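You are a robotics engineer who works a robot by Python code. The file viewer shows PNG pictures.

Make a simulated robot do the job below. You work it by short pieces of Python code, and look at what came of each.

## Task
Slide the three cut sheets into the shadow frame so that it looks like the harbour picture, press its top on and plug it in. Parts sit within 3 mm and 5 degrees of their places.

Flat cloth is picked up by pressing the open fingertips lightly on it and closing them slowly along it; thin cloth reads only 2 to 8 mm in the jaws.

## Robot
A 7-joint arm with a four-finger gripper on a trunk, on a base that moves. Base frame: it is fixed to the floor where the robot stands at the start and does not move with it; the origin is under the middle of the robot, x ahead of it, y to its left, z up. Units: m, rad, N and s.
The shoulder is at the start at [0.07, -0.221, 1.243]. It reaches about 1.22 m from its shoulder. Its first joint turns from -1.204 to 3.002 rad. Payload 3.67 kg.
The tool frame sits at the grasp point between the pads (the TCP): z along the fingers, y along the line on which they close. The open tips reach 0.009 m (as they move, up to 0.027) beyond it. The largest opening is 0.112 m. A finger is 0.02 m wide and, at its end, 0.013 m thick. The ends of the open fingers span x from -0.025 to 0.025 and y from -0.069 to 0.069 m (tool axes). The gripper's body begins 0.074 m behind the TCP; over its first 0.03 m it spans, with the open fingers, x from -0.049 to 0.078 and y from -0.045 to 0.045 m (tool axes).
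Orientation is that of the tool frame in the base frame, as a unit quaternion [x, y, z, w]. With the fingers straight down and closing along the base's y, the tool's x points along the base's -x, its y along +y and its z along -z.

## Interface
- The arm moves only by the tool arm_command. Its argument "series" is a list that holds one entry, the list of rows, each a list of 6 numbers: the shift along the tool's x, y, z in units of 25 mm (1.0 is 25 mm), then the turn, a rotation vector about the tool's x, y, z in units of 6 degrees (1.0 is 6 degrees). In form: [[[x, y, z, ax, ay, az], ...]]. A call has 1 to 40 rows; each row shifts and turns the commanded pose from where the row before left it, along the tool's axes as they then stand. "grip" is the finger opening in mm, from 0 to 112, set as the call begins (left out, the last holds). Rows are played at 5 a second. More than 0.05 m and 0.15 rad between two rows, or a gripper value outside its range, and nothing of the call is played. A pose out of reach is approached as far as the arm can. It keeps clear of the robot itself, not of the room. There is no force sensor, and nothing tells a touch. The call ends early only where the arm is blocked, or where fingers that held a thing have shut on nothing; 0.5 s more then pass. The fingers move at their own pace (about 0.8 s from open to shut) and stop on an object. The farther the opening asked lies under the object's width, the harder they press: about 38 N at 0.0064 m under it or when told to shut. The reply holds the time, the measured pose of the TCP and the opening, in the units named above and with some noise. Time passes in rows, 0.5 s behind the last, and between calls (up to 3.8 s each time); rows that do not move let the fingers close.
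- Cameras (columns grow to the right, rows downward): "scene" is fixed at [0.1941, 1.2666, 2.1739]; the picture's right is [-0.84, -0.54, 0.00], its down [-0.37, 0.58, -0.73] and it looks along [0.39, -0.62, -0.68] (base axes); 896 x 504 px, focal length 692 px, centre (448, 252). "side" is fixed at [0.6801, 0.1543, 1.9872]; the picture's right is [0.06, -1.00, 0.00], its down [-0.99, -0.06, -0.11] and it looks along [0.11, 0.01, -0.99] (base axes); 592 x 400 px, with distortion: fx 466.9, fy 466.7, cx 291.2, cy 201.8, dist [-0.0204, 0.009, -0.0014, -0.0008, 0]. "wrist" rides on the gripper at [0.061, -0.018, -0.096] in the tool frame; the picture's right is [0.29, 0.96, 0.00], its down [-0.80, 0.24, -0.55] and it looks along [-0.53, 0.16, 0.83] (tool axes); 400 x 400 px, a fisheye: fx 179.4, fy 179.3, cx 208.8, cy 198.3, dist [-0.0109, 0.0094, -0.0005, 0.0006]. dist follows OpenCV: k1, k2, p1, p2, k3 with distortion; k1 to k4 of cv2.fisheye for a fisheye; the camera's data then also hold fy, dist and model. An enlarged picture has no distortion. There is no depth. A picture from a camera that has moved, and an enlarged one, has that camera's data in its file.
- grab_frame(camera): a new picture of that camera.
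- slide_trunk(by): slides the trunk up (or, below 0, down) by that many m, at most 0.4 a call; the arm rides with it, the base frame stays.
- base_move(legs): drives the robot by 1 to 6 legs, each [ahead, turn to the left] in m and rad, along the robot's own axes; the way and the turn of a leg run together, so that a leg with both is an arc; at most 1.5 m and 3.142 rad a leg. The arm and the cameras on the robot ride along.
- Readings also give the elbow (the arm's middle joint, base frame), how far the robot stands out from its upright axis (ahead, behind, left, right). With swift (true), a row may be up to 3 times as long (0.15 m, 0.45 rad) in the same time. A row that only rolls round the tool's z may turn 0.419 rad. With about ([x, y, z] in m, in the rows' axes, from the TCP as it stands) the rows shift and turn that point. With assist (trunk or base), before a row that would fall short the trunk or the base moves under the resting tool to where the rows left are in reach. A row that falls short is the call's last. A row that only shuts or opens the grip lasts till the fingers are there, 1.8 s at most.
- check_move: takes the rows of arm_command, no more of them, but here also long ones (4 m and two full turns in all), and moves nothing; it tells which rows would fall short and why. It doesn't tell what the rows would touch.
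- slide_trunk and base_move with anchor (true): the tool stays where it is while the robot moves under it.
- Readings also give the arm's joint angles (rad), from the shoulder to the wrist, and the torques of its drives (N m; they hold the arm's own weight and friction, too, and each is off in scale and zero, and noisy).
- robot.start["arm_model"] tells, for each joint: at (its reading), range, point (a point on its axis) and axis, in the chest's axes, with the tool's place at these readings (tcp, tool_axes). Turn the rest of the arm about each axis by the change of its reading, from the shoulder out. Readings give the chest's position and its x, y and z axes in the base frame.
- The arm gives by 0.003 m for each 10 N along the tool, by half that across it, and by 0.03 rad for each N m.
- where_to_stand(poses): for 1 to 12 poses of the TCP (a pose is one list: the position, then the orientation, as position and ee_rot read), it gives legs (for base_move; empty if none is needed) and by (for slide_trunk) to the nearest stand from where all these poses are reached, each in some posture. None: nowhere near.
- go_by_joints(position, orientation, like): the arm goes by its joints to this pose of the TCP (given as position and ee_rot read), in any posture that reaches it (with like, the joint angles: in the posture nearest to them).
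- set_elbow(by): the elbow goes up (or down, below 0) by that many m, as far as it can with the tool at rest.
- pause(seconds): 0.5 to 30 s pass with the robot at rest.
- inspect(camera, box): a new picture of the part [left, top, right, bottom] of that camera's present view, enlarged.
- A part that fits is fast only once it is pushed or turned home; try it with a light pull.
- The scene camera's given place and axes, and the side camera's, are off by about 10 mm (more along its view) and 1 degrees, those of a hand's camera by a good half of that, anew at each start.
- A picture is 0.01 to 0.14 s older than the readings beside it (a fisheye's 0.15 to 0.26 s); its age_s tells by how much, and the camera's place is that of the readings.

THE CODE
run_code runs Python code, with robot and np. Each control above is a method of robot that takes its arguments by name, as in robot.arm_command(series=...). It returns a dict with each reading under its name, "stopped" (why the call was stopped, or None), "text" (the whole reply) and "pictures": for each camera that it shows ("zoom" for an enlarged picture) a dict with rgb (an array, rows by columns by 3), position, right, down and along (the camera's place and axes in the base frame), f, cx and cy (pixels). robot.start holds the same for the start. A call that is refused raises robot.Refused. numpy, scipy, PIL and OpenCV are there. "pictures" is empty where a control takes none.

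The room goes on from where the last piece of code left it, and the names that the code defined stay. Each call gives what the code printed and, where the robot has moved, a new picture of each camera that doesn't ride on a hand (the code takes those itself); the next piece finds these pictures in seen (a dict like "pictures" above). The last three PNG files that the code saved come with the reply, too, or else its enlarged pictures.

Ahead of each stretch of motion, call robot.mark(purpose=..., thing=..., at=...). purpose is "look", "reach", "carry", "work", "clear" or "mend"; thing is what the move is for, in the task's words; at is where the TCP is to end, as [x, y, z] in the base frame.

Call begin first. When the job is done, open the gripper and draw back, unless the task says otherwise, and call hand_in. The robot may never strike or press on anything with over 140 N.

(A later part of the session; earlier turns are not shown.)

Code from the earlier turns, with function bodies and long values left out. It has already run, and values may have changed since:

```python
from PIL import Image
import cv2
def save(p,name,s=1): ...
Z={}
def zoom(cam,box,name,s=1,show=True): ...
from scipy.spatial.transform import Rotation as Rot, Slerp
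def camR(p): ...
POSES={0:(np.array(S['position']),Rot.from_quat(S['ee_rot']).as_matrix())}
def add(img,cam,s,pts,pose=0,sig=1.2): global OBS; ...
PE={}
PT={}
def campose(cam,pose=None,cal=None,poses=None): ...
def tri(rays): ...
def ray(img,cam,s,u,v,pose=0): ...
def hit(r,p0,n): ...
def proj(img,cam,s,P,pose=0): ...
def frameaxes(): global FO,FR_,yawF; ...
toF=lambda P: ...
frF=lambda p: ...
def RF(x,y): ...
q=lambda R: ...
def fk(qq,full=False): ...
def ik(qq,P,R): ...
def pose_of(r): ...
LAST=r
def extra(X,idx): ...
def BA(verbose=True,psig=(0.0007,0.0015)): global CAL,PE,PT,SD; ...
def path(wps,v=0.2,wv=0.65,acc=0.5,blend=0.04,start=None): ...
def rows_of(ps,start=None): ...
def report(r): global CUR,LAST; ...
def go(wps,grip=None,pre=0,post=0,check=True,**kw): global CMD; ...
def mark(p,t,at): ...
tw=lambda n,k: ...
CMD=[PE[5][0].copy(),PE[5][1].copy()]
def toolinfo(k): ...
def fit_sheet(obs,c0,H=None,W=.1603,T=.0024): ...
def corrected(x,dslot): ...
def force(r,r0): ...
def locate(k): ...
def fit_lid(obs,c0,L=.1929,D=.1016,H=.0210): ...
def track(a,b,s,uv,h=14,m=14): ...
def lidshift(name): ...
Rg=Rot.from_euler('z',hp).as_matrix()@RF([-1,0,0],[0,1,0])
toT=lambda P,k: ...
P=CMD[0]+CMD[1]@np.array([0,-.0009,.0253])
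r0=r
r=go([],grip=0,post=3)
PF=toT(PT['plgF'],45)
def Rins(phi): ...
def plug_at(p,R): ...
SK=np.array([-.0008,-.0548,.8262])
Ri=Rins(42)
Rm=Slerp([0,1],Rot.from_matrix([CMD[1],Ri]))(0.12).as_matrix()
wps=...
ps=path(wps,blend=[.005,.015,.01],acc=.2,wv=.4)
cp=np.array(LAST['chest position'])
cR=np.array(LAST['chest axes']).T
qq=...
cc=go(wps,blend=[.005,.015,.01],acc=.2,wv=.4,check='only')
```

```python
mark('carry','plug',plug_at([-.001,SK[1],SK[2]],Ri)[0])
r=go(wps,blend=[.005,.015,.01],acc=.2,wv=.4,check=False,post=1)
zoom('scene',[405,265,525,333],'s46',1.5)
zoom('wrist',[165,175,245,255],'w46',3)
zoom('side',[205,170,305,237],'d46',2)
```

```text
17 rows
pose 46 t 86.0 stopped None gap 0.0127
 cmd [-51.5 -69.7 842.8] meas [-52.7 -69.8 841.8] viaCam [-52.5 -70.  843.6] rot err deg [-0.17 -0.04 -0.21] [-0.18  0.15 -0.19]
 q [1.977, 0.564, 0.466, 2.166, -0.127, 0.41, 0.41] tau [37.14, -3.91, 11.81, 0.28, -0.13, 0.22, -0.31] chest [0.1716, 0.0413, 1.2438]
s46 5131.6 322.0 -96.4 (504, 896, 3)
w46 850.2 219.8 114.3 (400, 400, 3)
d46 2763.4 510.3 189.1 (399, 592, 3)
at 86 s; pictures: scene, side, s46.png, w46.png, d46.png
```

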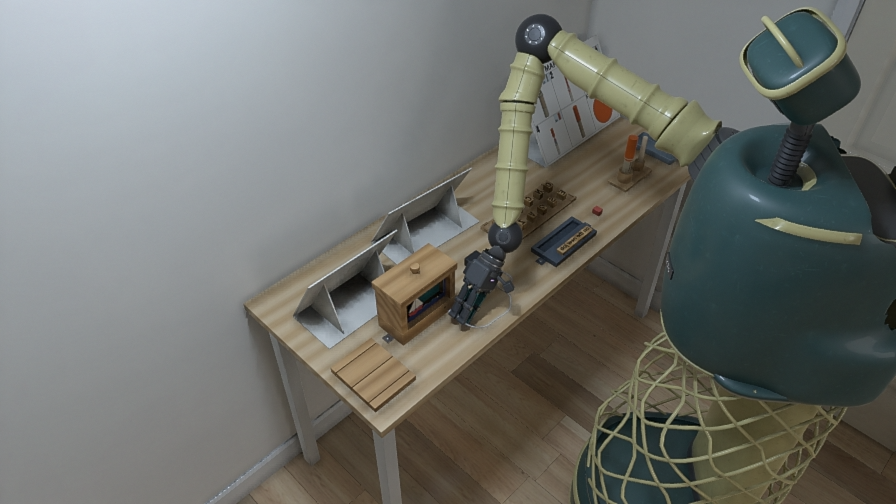

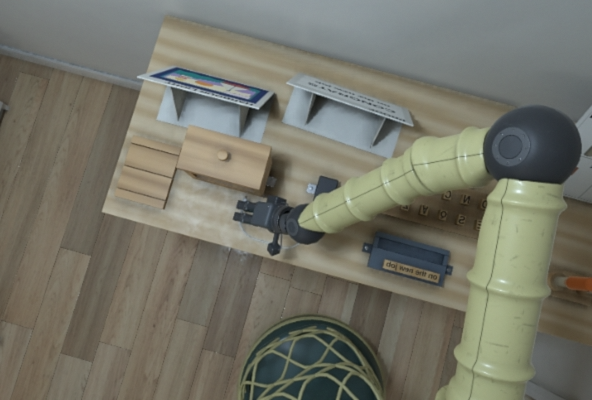

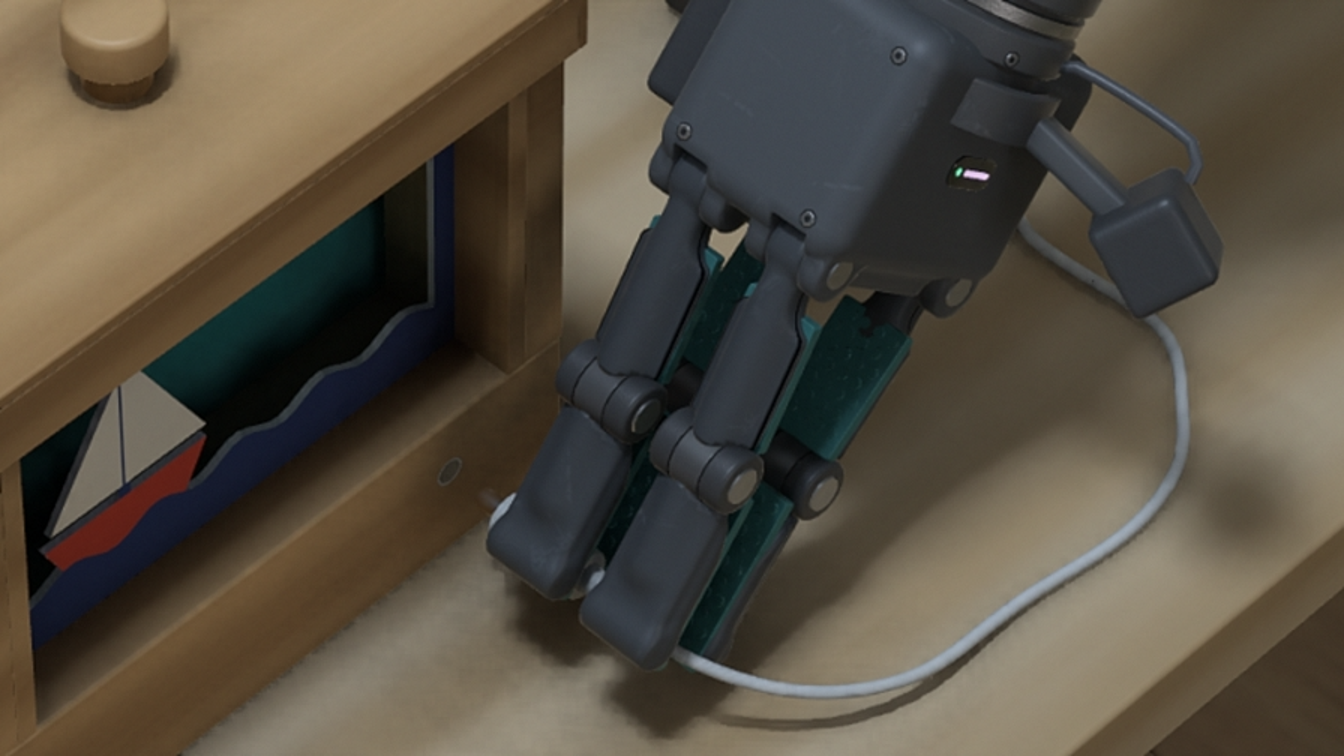

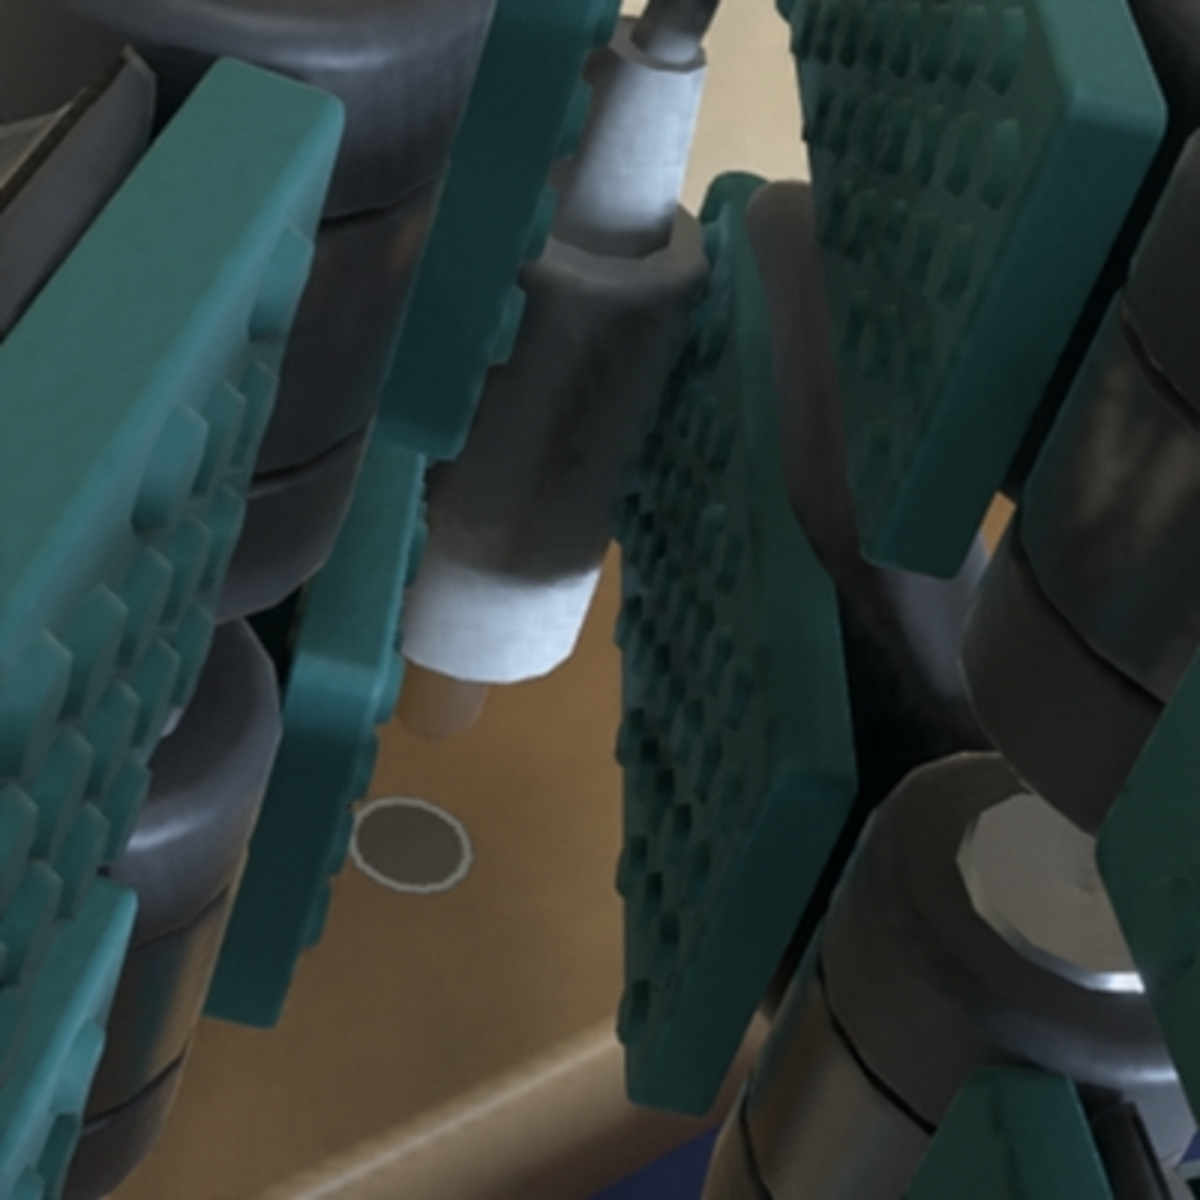

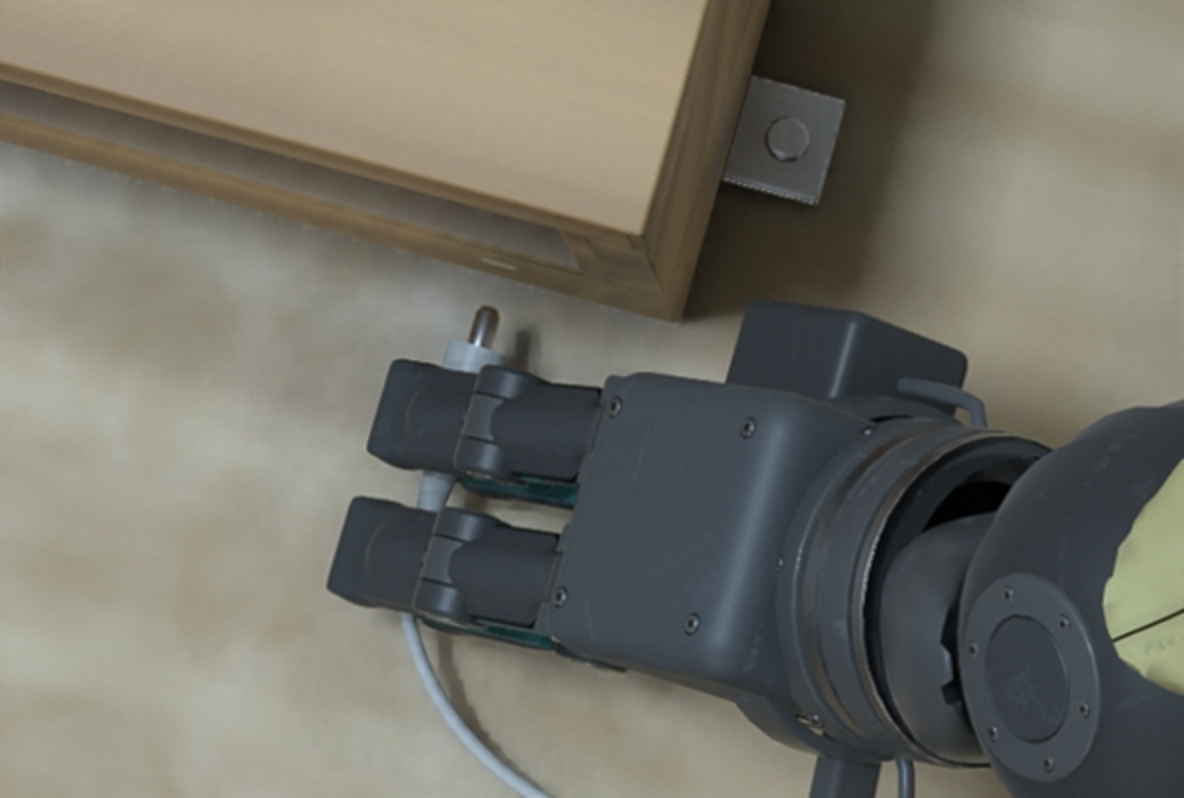

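```python
add('s46','scene',1.5,{'Ts+b':(898.5,55),'Ts+c':(684,131.5),'Ts+d':(808.5,218)},pose=46)
add('d46','side',2,{'Ts+a':(748,427),'Ts+b':(692.5,623),'Ts+c':(614,406),'Ts+d':(560,596),'sock':(500,263,2)},pose=46)
add('w46','wrist',3,{'sock':(411,845,2)},pose=46)
# pin centre near its tip (2.5 mm behind the end) and end of the strain relief, as held now
add('w46','wrist',3,{'pin46':(439,706,6),'end46':(658,43,4)},pose=46)
add('d46','side',2,{'pin46':(486.5,317,2)},pose=46)
add('s46','scene',1.5,{'pin46':(489,499,3)},pose=46)
BA(['sock','pin46','bFR','sFR'])
toolinfo(46);print('rot vs ideal',np.degrees(FR_.T@Rot.from_matrix(PE[46][1]@Rins(42).T).as_rotvec()))
print('pin in tool',toT(PT['pin46'],46)*1000,'sock in tool',toT(PT['sock'],46)*1000)
k=46;tp,Rp_=PE[k]
print('end',toT(hit(ray('w46','wrist',3,658,43,46),tp+Rp_@[.003,0,0],Rp_[:,0]),46)*1000)
print('front by model',toF(tp+Rp_@PF)*1000)
from PIL import ImageDraw
def overlay(img,cam,s,k,circles,name,crop=None,up=1):
    im=Image.fromarray(Z[img]['rgb']);im=im.resize((int(im.width*s*up),int(im.height*s*up)),Image.BICUBIC);d=ImageDraw.Draw(im)
    for C,A,B,rad,col in circles:
        a=np.linspace(0,2*np.pi,40)[:,None];uv=proj(img,cam,s*up,C+rad*(np.cos(a)*A+np.sin(a)*B),k);d.line([tuple(p) for p in uv],fill=col,width=1)
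    if crop: im=im.crop([c*up for c in crop])
    im.save(name)
cs=[(tp+Rp_@(PF+[dx,0,0]),Rp_[:,1],Rp_[:,2],rad,col) for dx,rad,col in [(0,.0065,'red'),(-.008,.003,'red'),(.026,.0065,'red'),(.0365,.003,'red'),(-.0185,.004,'yellow')]]
overlay('w46','wrist',3,46,cs,'o1.png',(250,0,850,950));overlay('s46','scene',1.5,46,cs,'o2.png',(400,420,680,640),4);overlay('d46','side',2,46,cs,'o3.png',(360,230,620,530),3)
```

```text
rms 0.549959656243057 n 245
side [ 0.002   0.0001 -0.0015  0.005   0.0034  0.0036] [0.0008 0.0009 0.0008 0.0008 0.0008 0.0007]
scene [ 0.      0.0005 -0.0062 -0.0167  0.0027  0.0025] [0.0011 0.0012 0.0014 0.0006 0.0006 0.0007]
wrist [ 0.0036 -0.0002  0.0087  0.0045 -0.0041 -0.0029] [0.0002 0.0002 0.0003 0.001  0.0011 0.001 ]
pose 0 [ 0.0004  0.0009 -0.      0.0004  0.0002 -0.0002]
pose 1 [ 0.001   0.0001 -0.0005  0.0007  0.0006  0.0001]
pose 2 [-0.0009 -0.0002  0.0001 -0.0012  0.0001  0.0003]
pose 4 [ 0.0001 -0.      0.0011  0.0016  0.0006  0.0006]
pose 5 [-0.0018 -0.0001  0.0003 -0.0018  0.0007 -0.0009]
pose 9 [ 0.     -0.0004 -0.0001 -0.0006  0.003  -0.001 ]
pose 14 [-0.0014  0.     -0.0003  0.0007 -0.0011 -0.    ]
pose 18 [ 0.0005 -0.0006  0.     -0.0008 -0.0028  0.0006]
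pose 23 [ 0.0009  0.0007 -0.0004  0.0003  0.0005 -0.0004]
pose 27 [ 0.0008  0.0002  0.0011  0.0006 -0.0021  0.0012]
pose 32 [-0.0004 -0.0004 -0.0003 -0.0001  0.0008  0.0002]
pose 35 [-0.0002  0.0001 -0.0002 -0.0001 -0.0001 -0.0002]
pose 43 [ 0.0001 -0.0001 -0.0001 -0.0002 -0.0009  0.0002]
pose 45 [-0.0001  0.0001 -0.0001 -0.      0.0001  0.0001]
pose 46 [ 0.0003 -0.     -0.0003  0.0006  0.0009  0.0006]
  outlier w1a scrL [-2.9088 -0.8984]
yaw -12.21840169713359 [0.848  0.3212 0.    ]
sock [ -0.8316 -54.8535 826.6081] [0.3 0.3 0.4]
pin46 [-12.4138 -55.6854 826.0571] [0.5 0.4 0.6]
bFR [  0.1363 -92.7129 799.4886] [0.3 0.3 0.6]
sFR [  0.1393 -92.6682 842.4515] [0.3 0.3 0.5]
tool 46 [-52.3377 -69.7028 841.4621] [ 32.7939  32.7139 -85.7794] cmd [-51.4927 -69.6559 842.7604]
rot vs ideal [-0.1431  0.0129 -0.1732]
pin in tool [-39.8847   0.2568  20.9012] sock in tool [-51.4643   1.2718  21.0674]
end [ 3.      0.2793 22.3184]
front by model [-18.7794 -54.9346 824.8571]
at 86 s; pictures: o1.png, o2.png, o3.png
```

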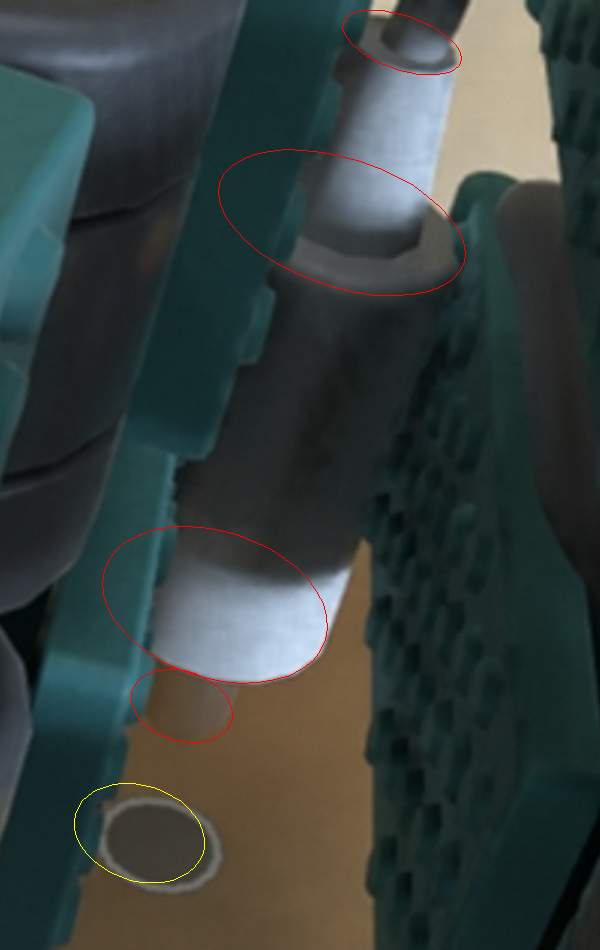

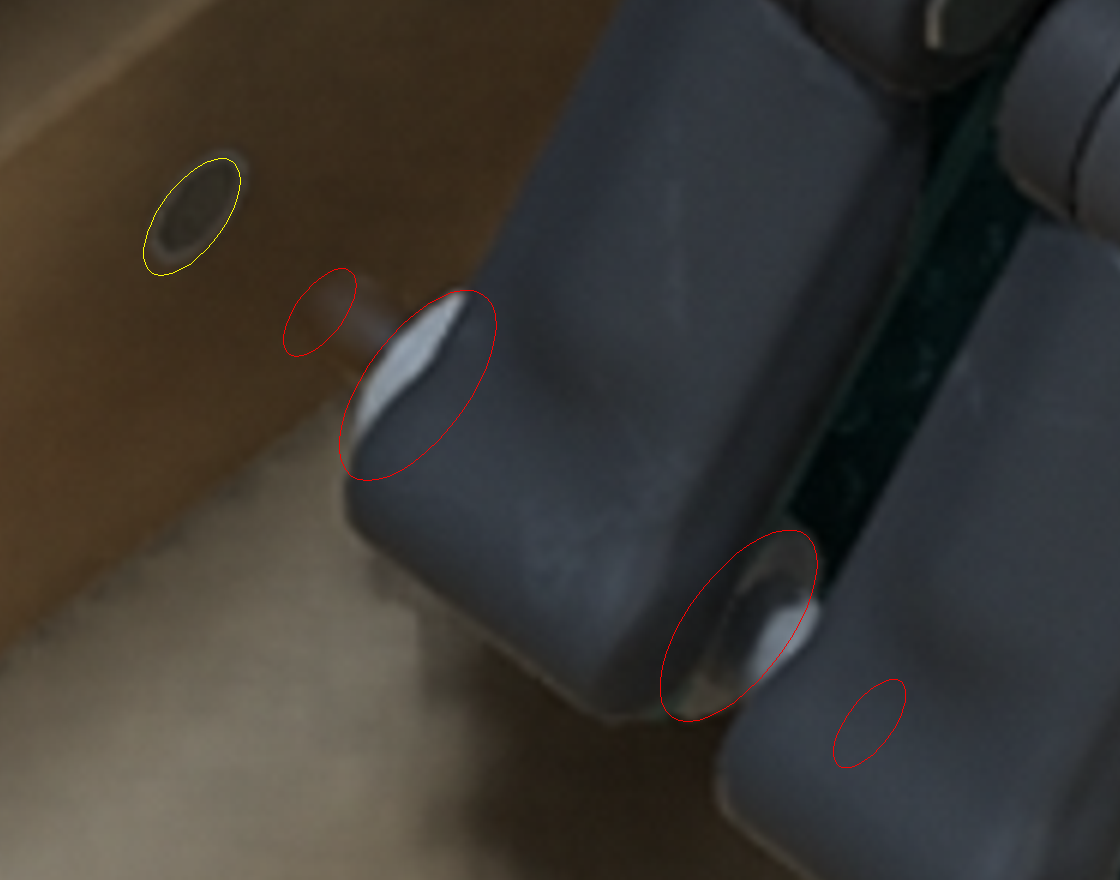

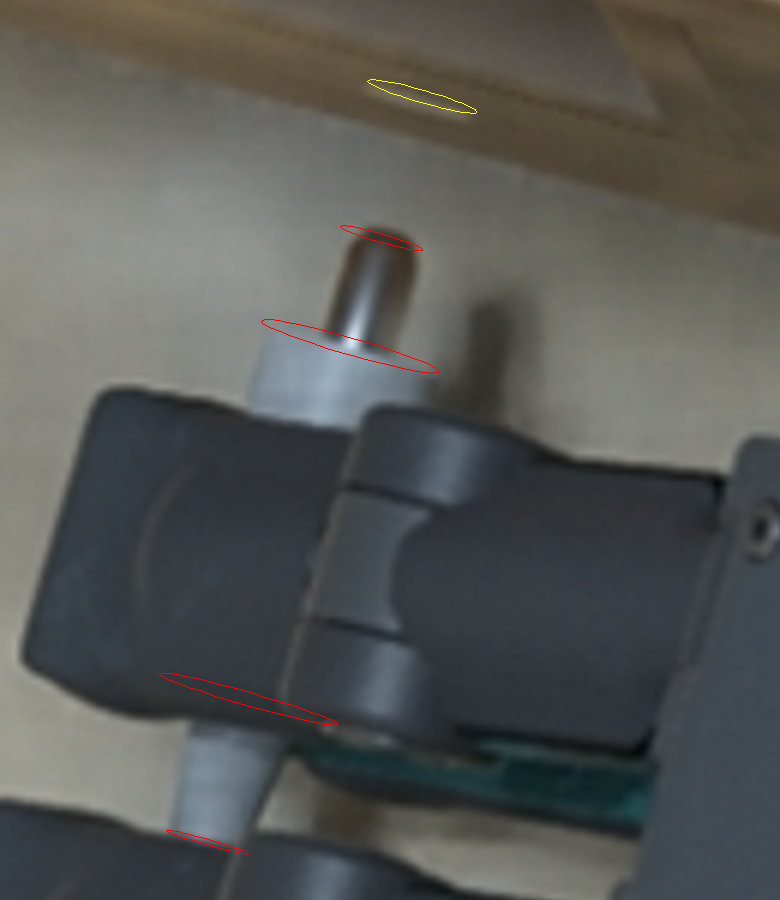

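```python
r0=LAST
Ri2=FR_@Rot.from_euler('z',np.radians(.17)).as_matrix()@FR_.T@CMD[1]
c=toF(CMD[0])+[.009,.0004,.0011]
mark('work','plug',frF(c+[.009,0,0]))
r=go([(frF(c),Ri2)],v=.015,acc=.1,check=False);print(force(r,r0))
def pluglook(k):
    zoom('scene',[405,265,525,333],'s%d'%k,show=False);zoom('wrist',[165,175,245,255],'w%d'%k,show=False);zoom('side',[205,170,305,237],'d%d'%k,show=False)
    for cam,c0,s,pts in [('scene','s',1.5,{'Ts+b':(898.5,55),'Ts+c':(684,131.5),'Ts+d':(808.5,218)}),('side','d',2,{'Ts+a':(748,427),'Ts+b':(692.5,623),'Ts+c':(614,406),'Ts+d':(560,596)})]:
        o={}
        for n,uv in pts.items():
            pr=proj(c0+str(k),cam,1,POSES[k][0]+POSES[k][1]@PT[n],k)[0]
            A=cv2.cvtColor(Z[c0+'46']['rgb'],cv2.COLOR_RGB2GRAY).astype(np.float32);B=cv2.cvtColor(Z[c0+str(k)]['rgb'],cv2.COLOR_RGB2GRAY).astype(np.float32)
            T=cv2.resize(cv2.getRectSubPix(A,(13,13),(uv[0]/s-.5,uv[1]/s-.5)),None,fx=6,fy=6,interpolation=cv2.INTER_CUBIC);W=cv2.resize(cv2.getRectSubPix(B,(37,37),(pr[0]-.5,pr[1]-.5)),None,fx=6,fy=6,interpolation=cv2.INTER_CUBIC)
            _,mx,_,l=cv2.minMaxLoc(cv2.matchTemplate(W,T,cv2.TM_CCOEFF_NORMED))
            if mx>.7: o[n]=tuple((pr+np.array(l)/6-12)*s)
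        add(c0+str(k),cam,s,o,pose=k)
    locate(k);tp,Rp_=PE[k]
    print('front',toF(tp+Rp_@PF)*1000,'sock in tool',toT(PT['sock'],k)*1000,'rot',np.degrees(FR_.T@Rot.from_matrix(Rp_@Rins(42).T).as_rotvec()))
    dx=toT(PT['sock'],k)[0]-PF[0]
    cs=[(tp+Rp_@(PF+[dx,0,0]),Rp_[:,1],Rp_[:,2],rad,col) for dx,rad,col in [(0,.0065,'red'),(.026,.0065,'red'),(.0365,.003,'red'),(dx,.004,'yellow')]]
    overlay('w%d'%k,'wrist',3,k,cs,'o1.png',(250,0,850,950));overlay('s%d'%k,'scene',1.5,k,cs,'o2.png',(380,400,660,620),4);overlay('d%d'%k,'side',2,k,cs,'o3.png',(360,200,800,530),2.5)
pluglook(CUR)
```

```text
4 rows
pose 47 t 87.2 stopped None gap 0.0127
 cmd [-42.5 -69.3 843.9] meas [-42.9 -68.5 843.4] viaCam [-43.2 -68.7 844.6] rot err deg [-0.2   0.21 -0.41] [-0.3   0.25 -0.28]
 q [1.983, 0.571, 0.463, 2.152, -0.131, 0.386, 0.41] tau [37.35, -4.0, 12.73, -0.76, -0.31, 0.63, -0.39] chest [0.1716, 0.0413, 1.2437]
[ 0.7547  2.5297 -0.8683]
s47 5131.6 322.0 -96.4 (504, 896, 3)
w47 850.2 219.8 114.3 (400, 400, 3)
d47 2763.4 510.3 189.1 (399, 592, 3)
res [ 0.1 -0.5 -0.3  0.1  0.   0.1  0.   0.  -0.3 -0.4 -0.8  0.   0.  -0.  -0.2 -0.1  0.3  0.5  0.   0.5]
tool 47 [-42.7387 -68.9876 843.092 ] [ 32.6338  32.8257 -85.9084] cmd [-42.4927 -69.2559 843.8604]
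front [ -9.2261 -54.2613 826.3583] sock in tool [-41.9129  -0.2296  21.7016] rot [-0.1864  0.2141 -0.2231]
at 87 s; pictures: scene, side, o1.png, o2.png, o3.png
```

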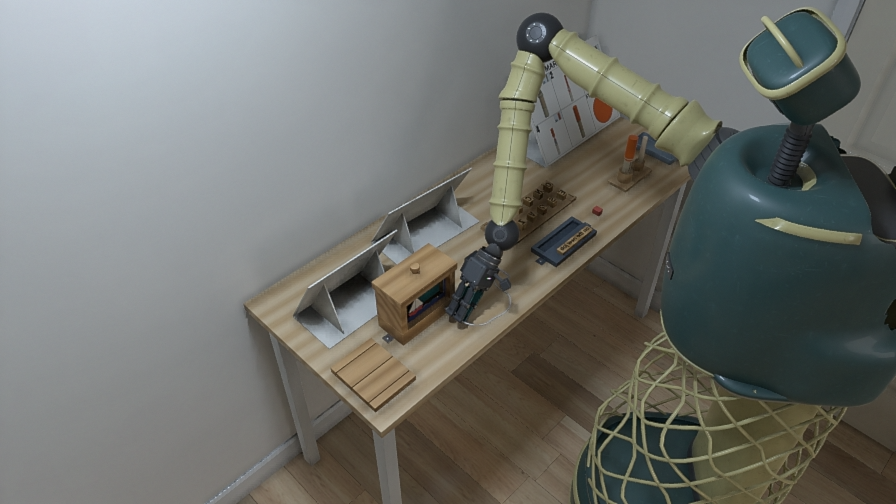

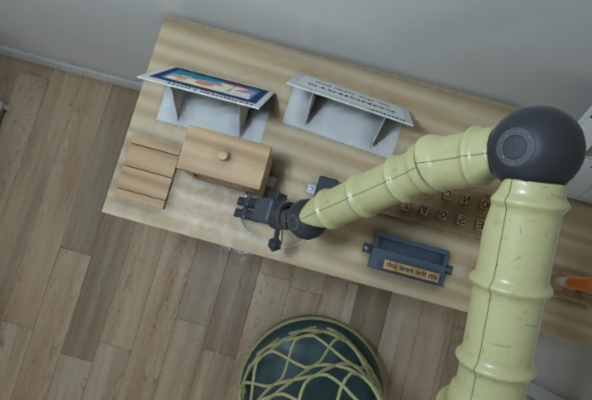

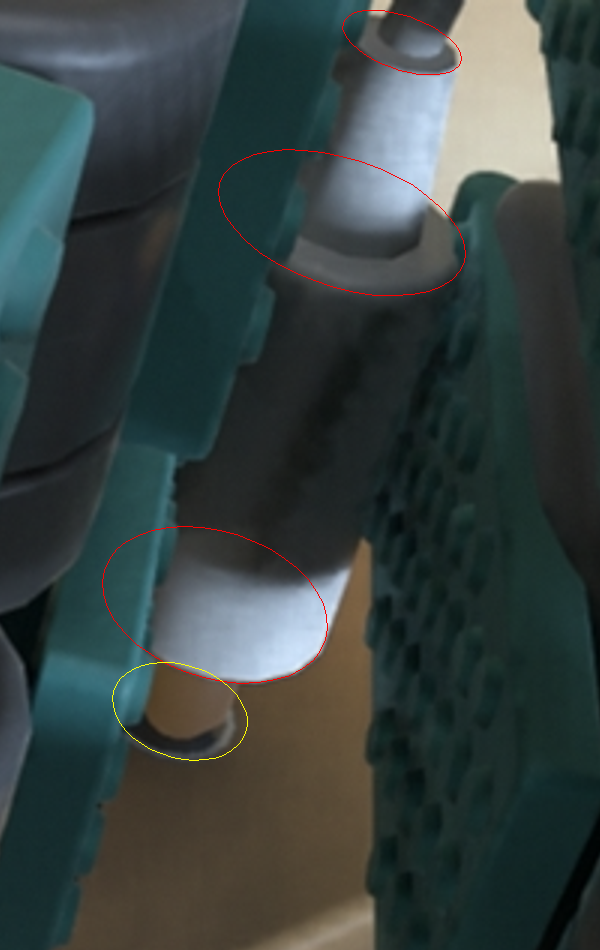

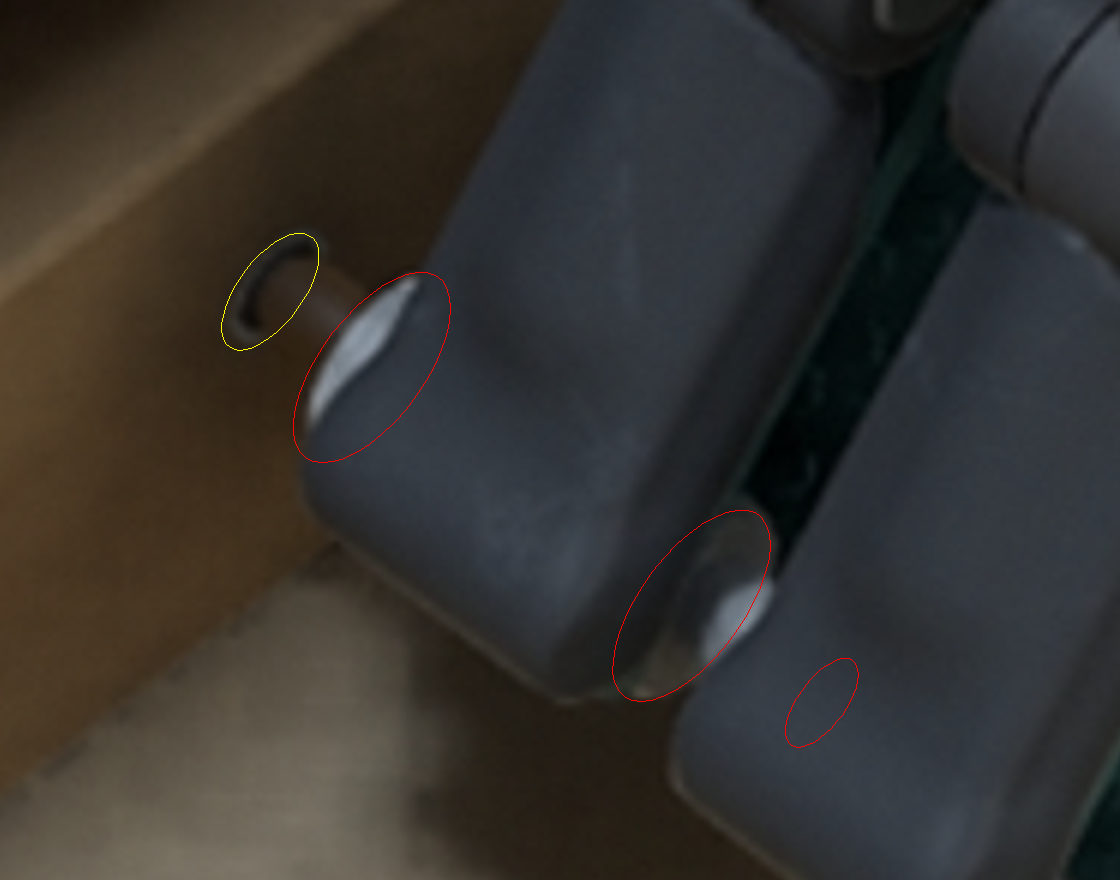

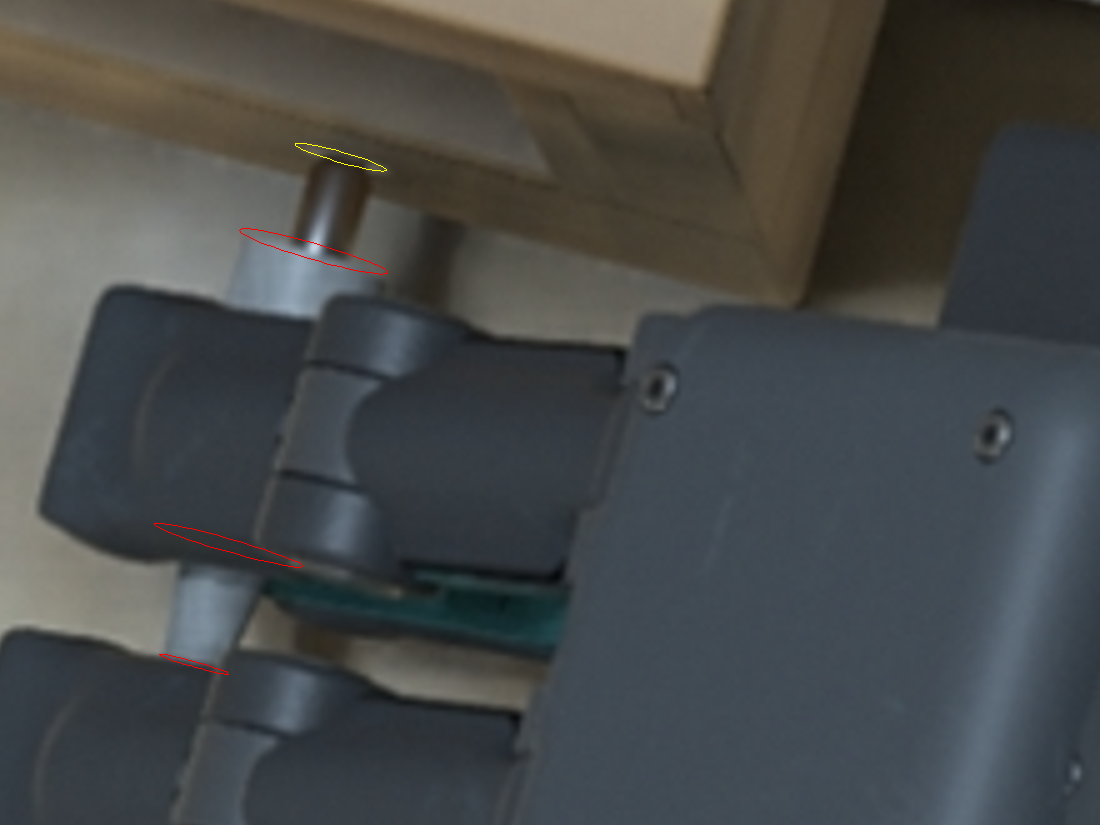

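```python
c=toF(CMD[0])+[0,-.0004,-.0003]
r=go([(frF(c+[.001,0,0]),Ri2),(frF(c+[.009,0,0]),Ri2)],v=.009,acc=.1,blend=0,check=False);print(force(r,r0))
pluglook(CUR)
```

```text
6 rows
pose 48 t 88.6 stopped None gap 0.0127
 cmd [-33.5 -69.7 843.6] meas [-37.4 -69.5 844.1] viaCam [-39.2 -68.2 844.1] rot err deg [0.29 0.12 0.28] [0.16 0.05 0.34]
 q [1.977, 0.588, 0.466, 2.142, -0.15, 0.368, 0.403] tau [38.31, -1.82, 9.74, -5.91, 0.25, 2.01, -0.27] chest [0.1709, 0.0415, 1.2438]
[ 8.7116  2.2966 -3.6912]
s48 5131.6 322.0 -96.4 (504, 896, 3)
w48 850.2 219.8 114.3 (400, 400, 3)
d48 2763.4 510.3 189.1 (399, 592, 3)
res [-0.9  0.1 -1.3  0.2 -0.1  0.1 -0.  -0.1 -0.  -0.2 -0.6 -0.2  0.1 -0.  -0.6  0.1  0.2  0.1  0.3  0.3]
tool 48 [-38.2531 -69.6166 842.8017] [ 32.8357  33.2704 -85.1232] cmd [-33.4927 -69.6559 843.5604]
front [ -4.8905 -54.3491 826.2541] sock in tool [-37.5711  -0.1536  21.6549] rot [0.3007 0.114  0.4619]
at 89 s; pictures: scene, side, o1.png, o2.png, o3.png
```

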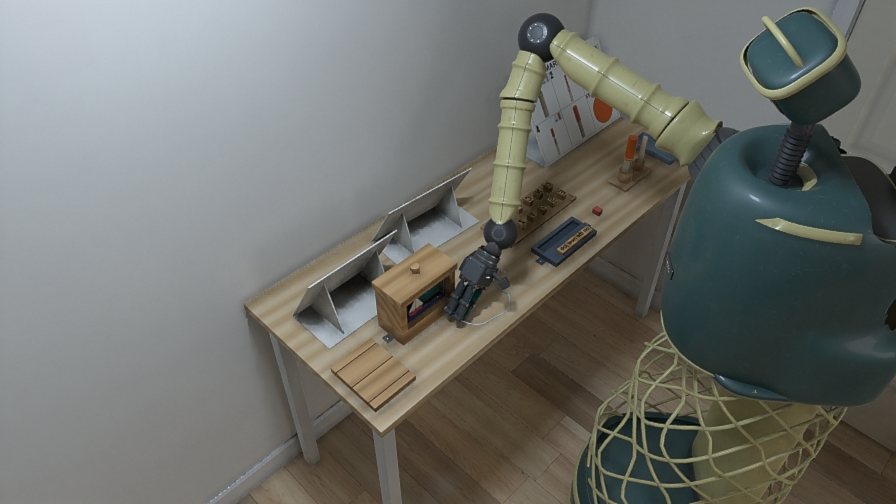

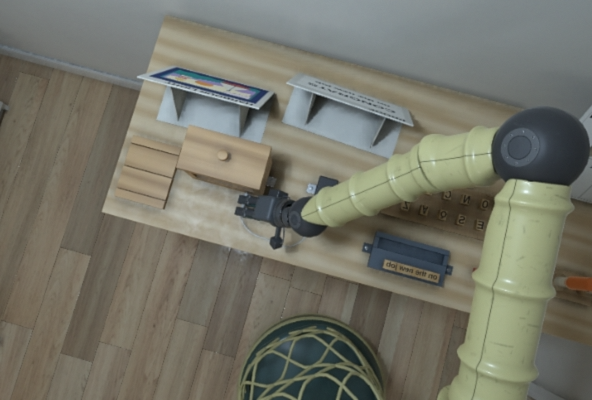

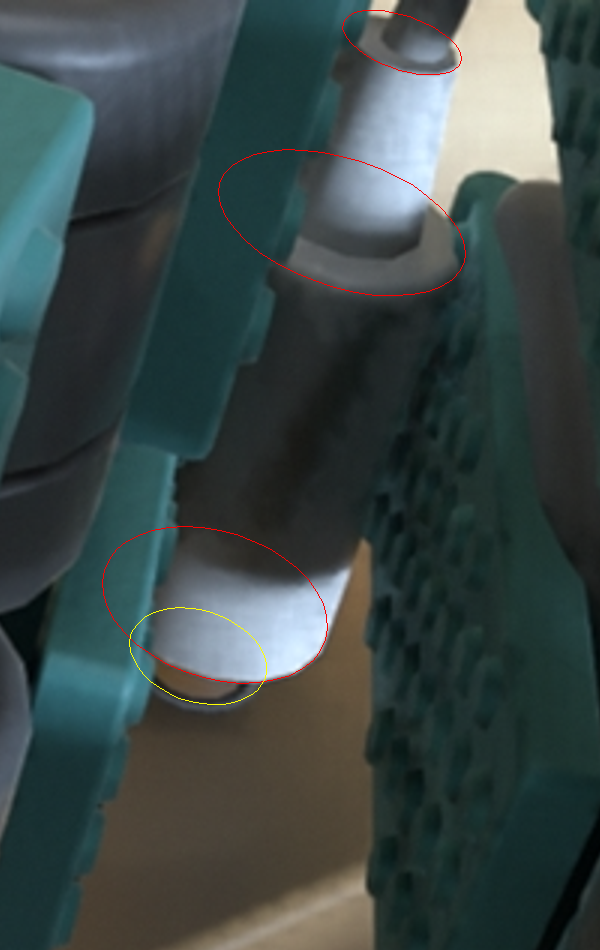

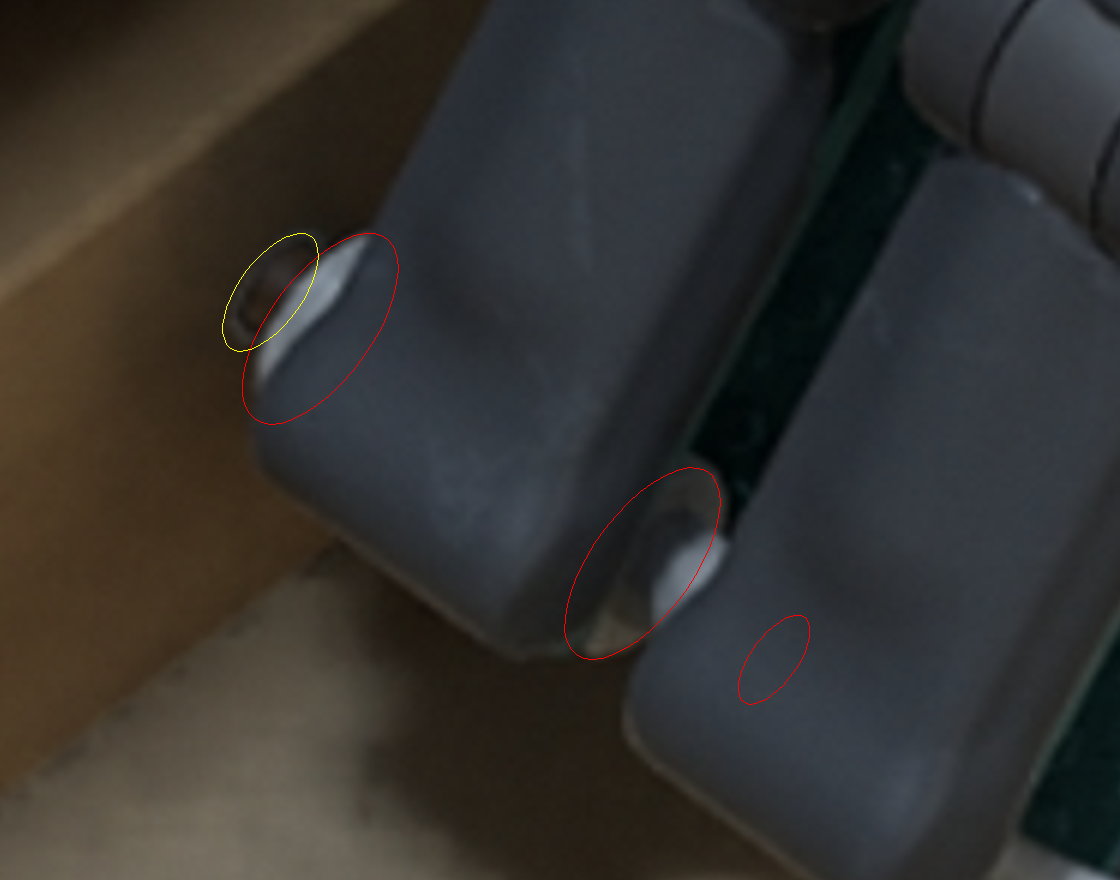

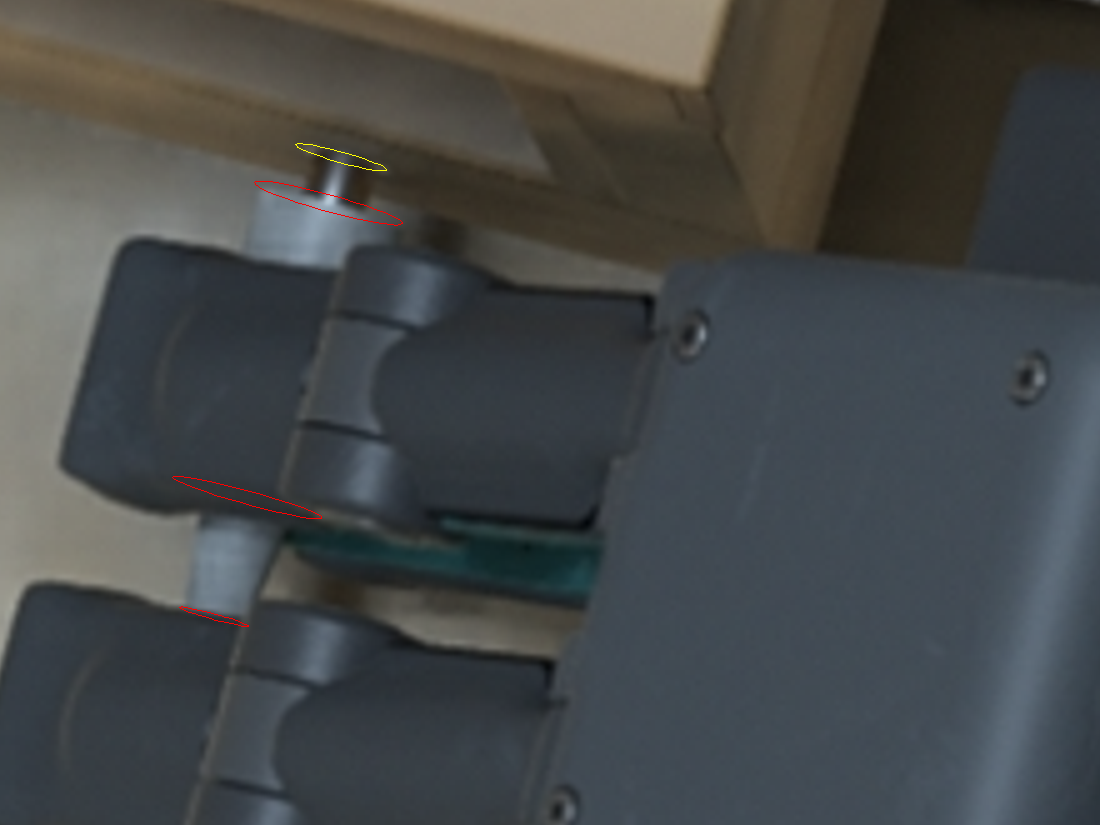

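```python
r=go([(frF(c+[.0165,0,0]),Ri2)],v=.009,acc=.1,check=False);print(force(r,r0))
pluglook(CUR)
```

```text
5 rows
pose 49 t 89.7 stopped None gap 0.0127
 cmd [-26.  -69.7 843.6] meas [-33.4 -68.4 844.3] viaCam [-33.9 -69.8 844.3] rot err deg [0.14 0.43 0.4 ] [0.11 0.35 0.39]
 q [1.977, 0.595, 0.468, 2.131, -0.154, 0.349, 0.403] tau [42.15, 0.02, 9.04, -12.27, 0.43, 3.87, -0.27] chest [0.1712, 0.0414, 1.2439]
[17.5065  4.6283 -3.3745]
s49 5131.6 322.0 -96.4 (504, 896, 3)
w49 850.2 219.8 114.3 (400, 400, 3)
d49 2763.4 510.3 189.1 (399, 592, 3)
res [-0.2 -1.3 -1.3  0.4 -0.   0.2 -0.3 -0.3 -0.8 -0.4  0.   0.  -0.7  0.1  0.4  0.3  0.   0.6]
tool 49 [-33.3253 -69.767  842.9572] [ 32.4636  33.4498 -85.1459] cmd [-25.9927 -69.6559 843.5604]
front [ -0.0898 -54.4618 826.1901] sock in tool [-32.7682  -0.0077  21.7208] rot [0.177  0.435  0.5882]
at 90 s; pictures: scene, side, o1.png, o2.png, o3.png
```

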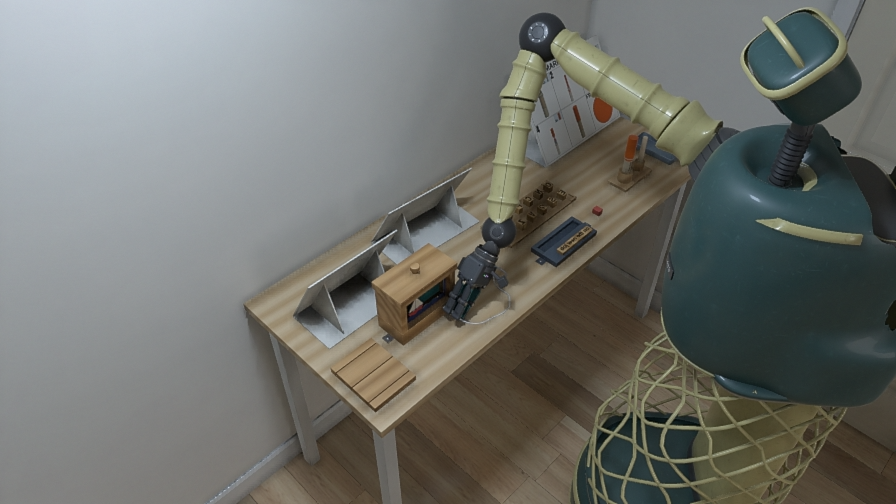

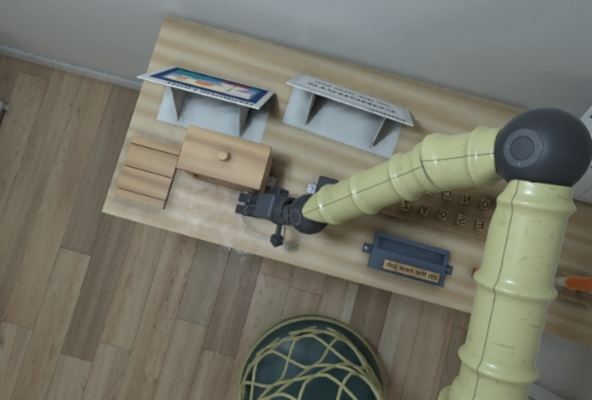

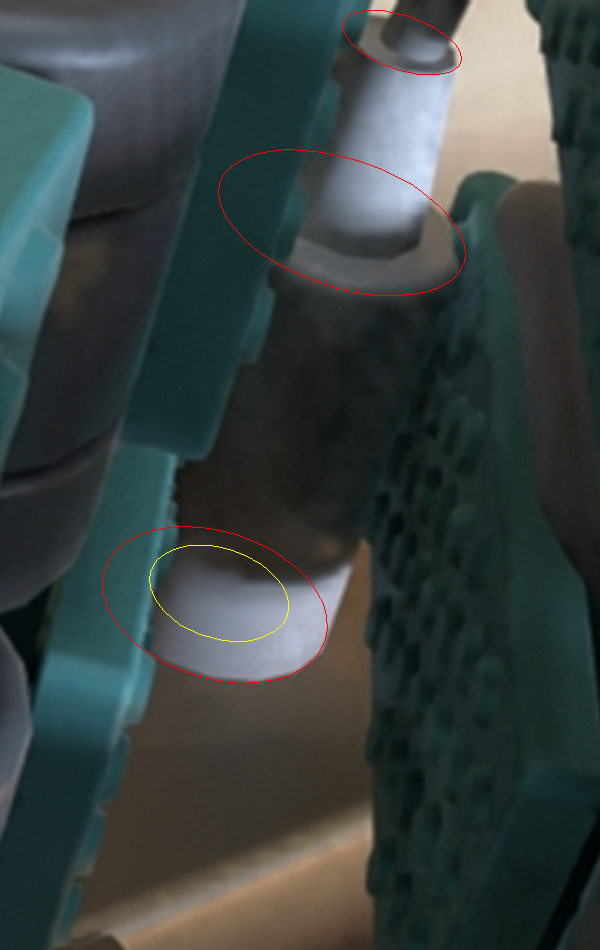

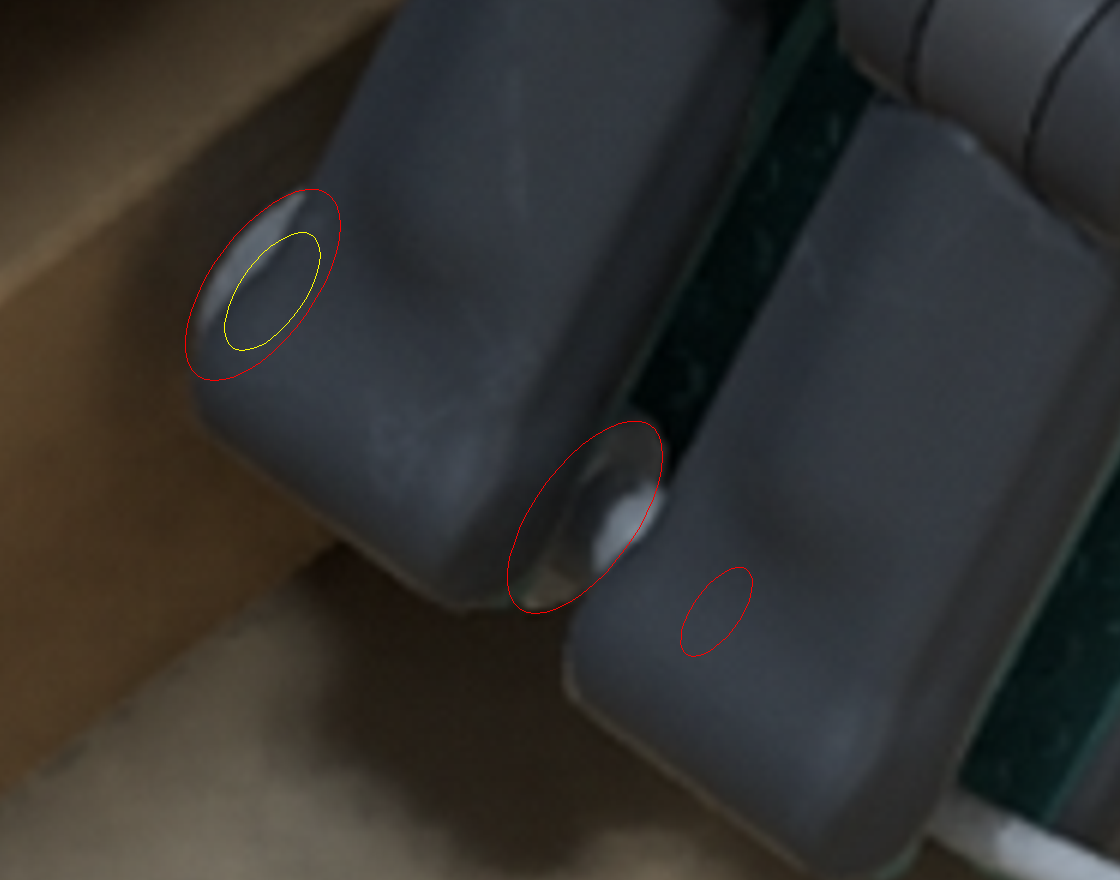

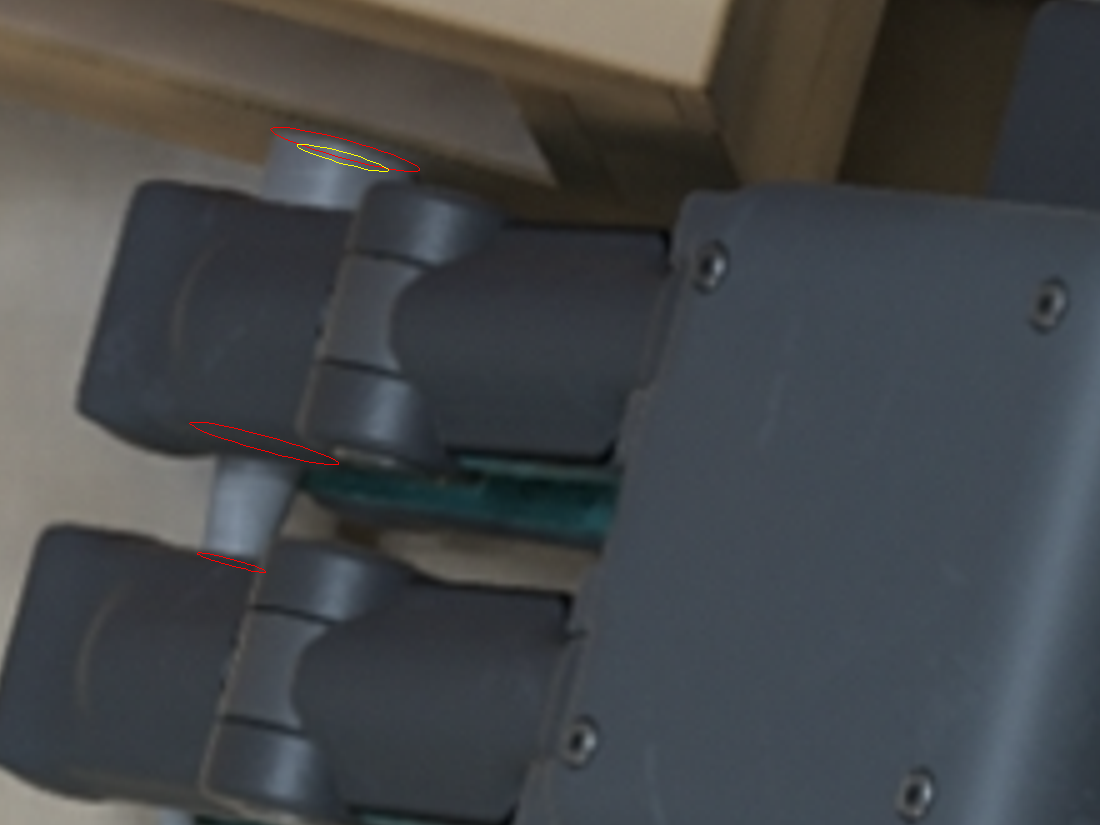

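```python
r=go([(frF([-.0352,c[1],c[2]]),Ri2)],v=.015,acc=.1,check=False,post=1);print(force(r,r0))
pluglook(CUR)
zoom('scene',[340,235,500,337],'s50f',1.5)
```

```text
5 rows
pose 50 t 90.8 stopped None gap 0.0127
 cmd [-35.2 -69.7 843.6] meas [-33.8 -68.1 843.9] viaCam [-33.8 -67.8 844.8] rot err deg [ 0.24 -0.45 -0.18] [ 0.32 -0.31 -0.21]
 q [1.977, 0.586, 0.464, 2.14, -0.147, 0.377, 0.401] tau [34.32, -5.34, 11.38, 2.16, -0.1, -0.68, -0.26] chest [0.172, 0.0424, 1.2439]
[-3.148   1.0117 -3.6041]
s50 5131.6 322.0 -96.4 (504, 896, 3)
w50 850.2 219.8 114.3 (400, 400, 3)
d50 2763.4 510.3 189.1 (399, 592, 3)
res [ 0.1 -1.4 -1.4  0.4  0.1  0.2  0.1  0.2 -0.4 -0.7 -0.7 -0.2 -0.1 -0.2 -0.6  0.2  0.3  0.4  0.1  0.5]
tool 50 [-33.3393 -69.4842 842.4797] [ 33.3687  32.729  -85.3615] cmd [-35.2    -69.6559 843.5604]
front [  0.2995 -54.4918 826.2426] sock in tool [-32.3888  -0.016   21.7642] rot [ 0.2713 -0.4308  0.0064]
s50f 3421.1 586.4 84.0 (504, 896, 3)
at 91 s; pictures: scene, side, o2.png, o3.png, s50f.png
```

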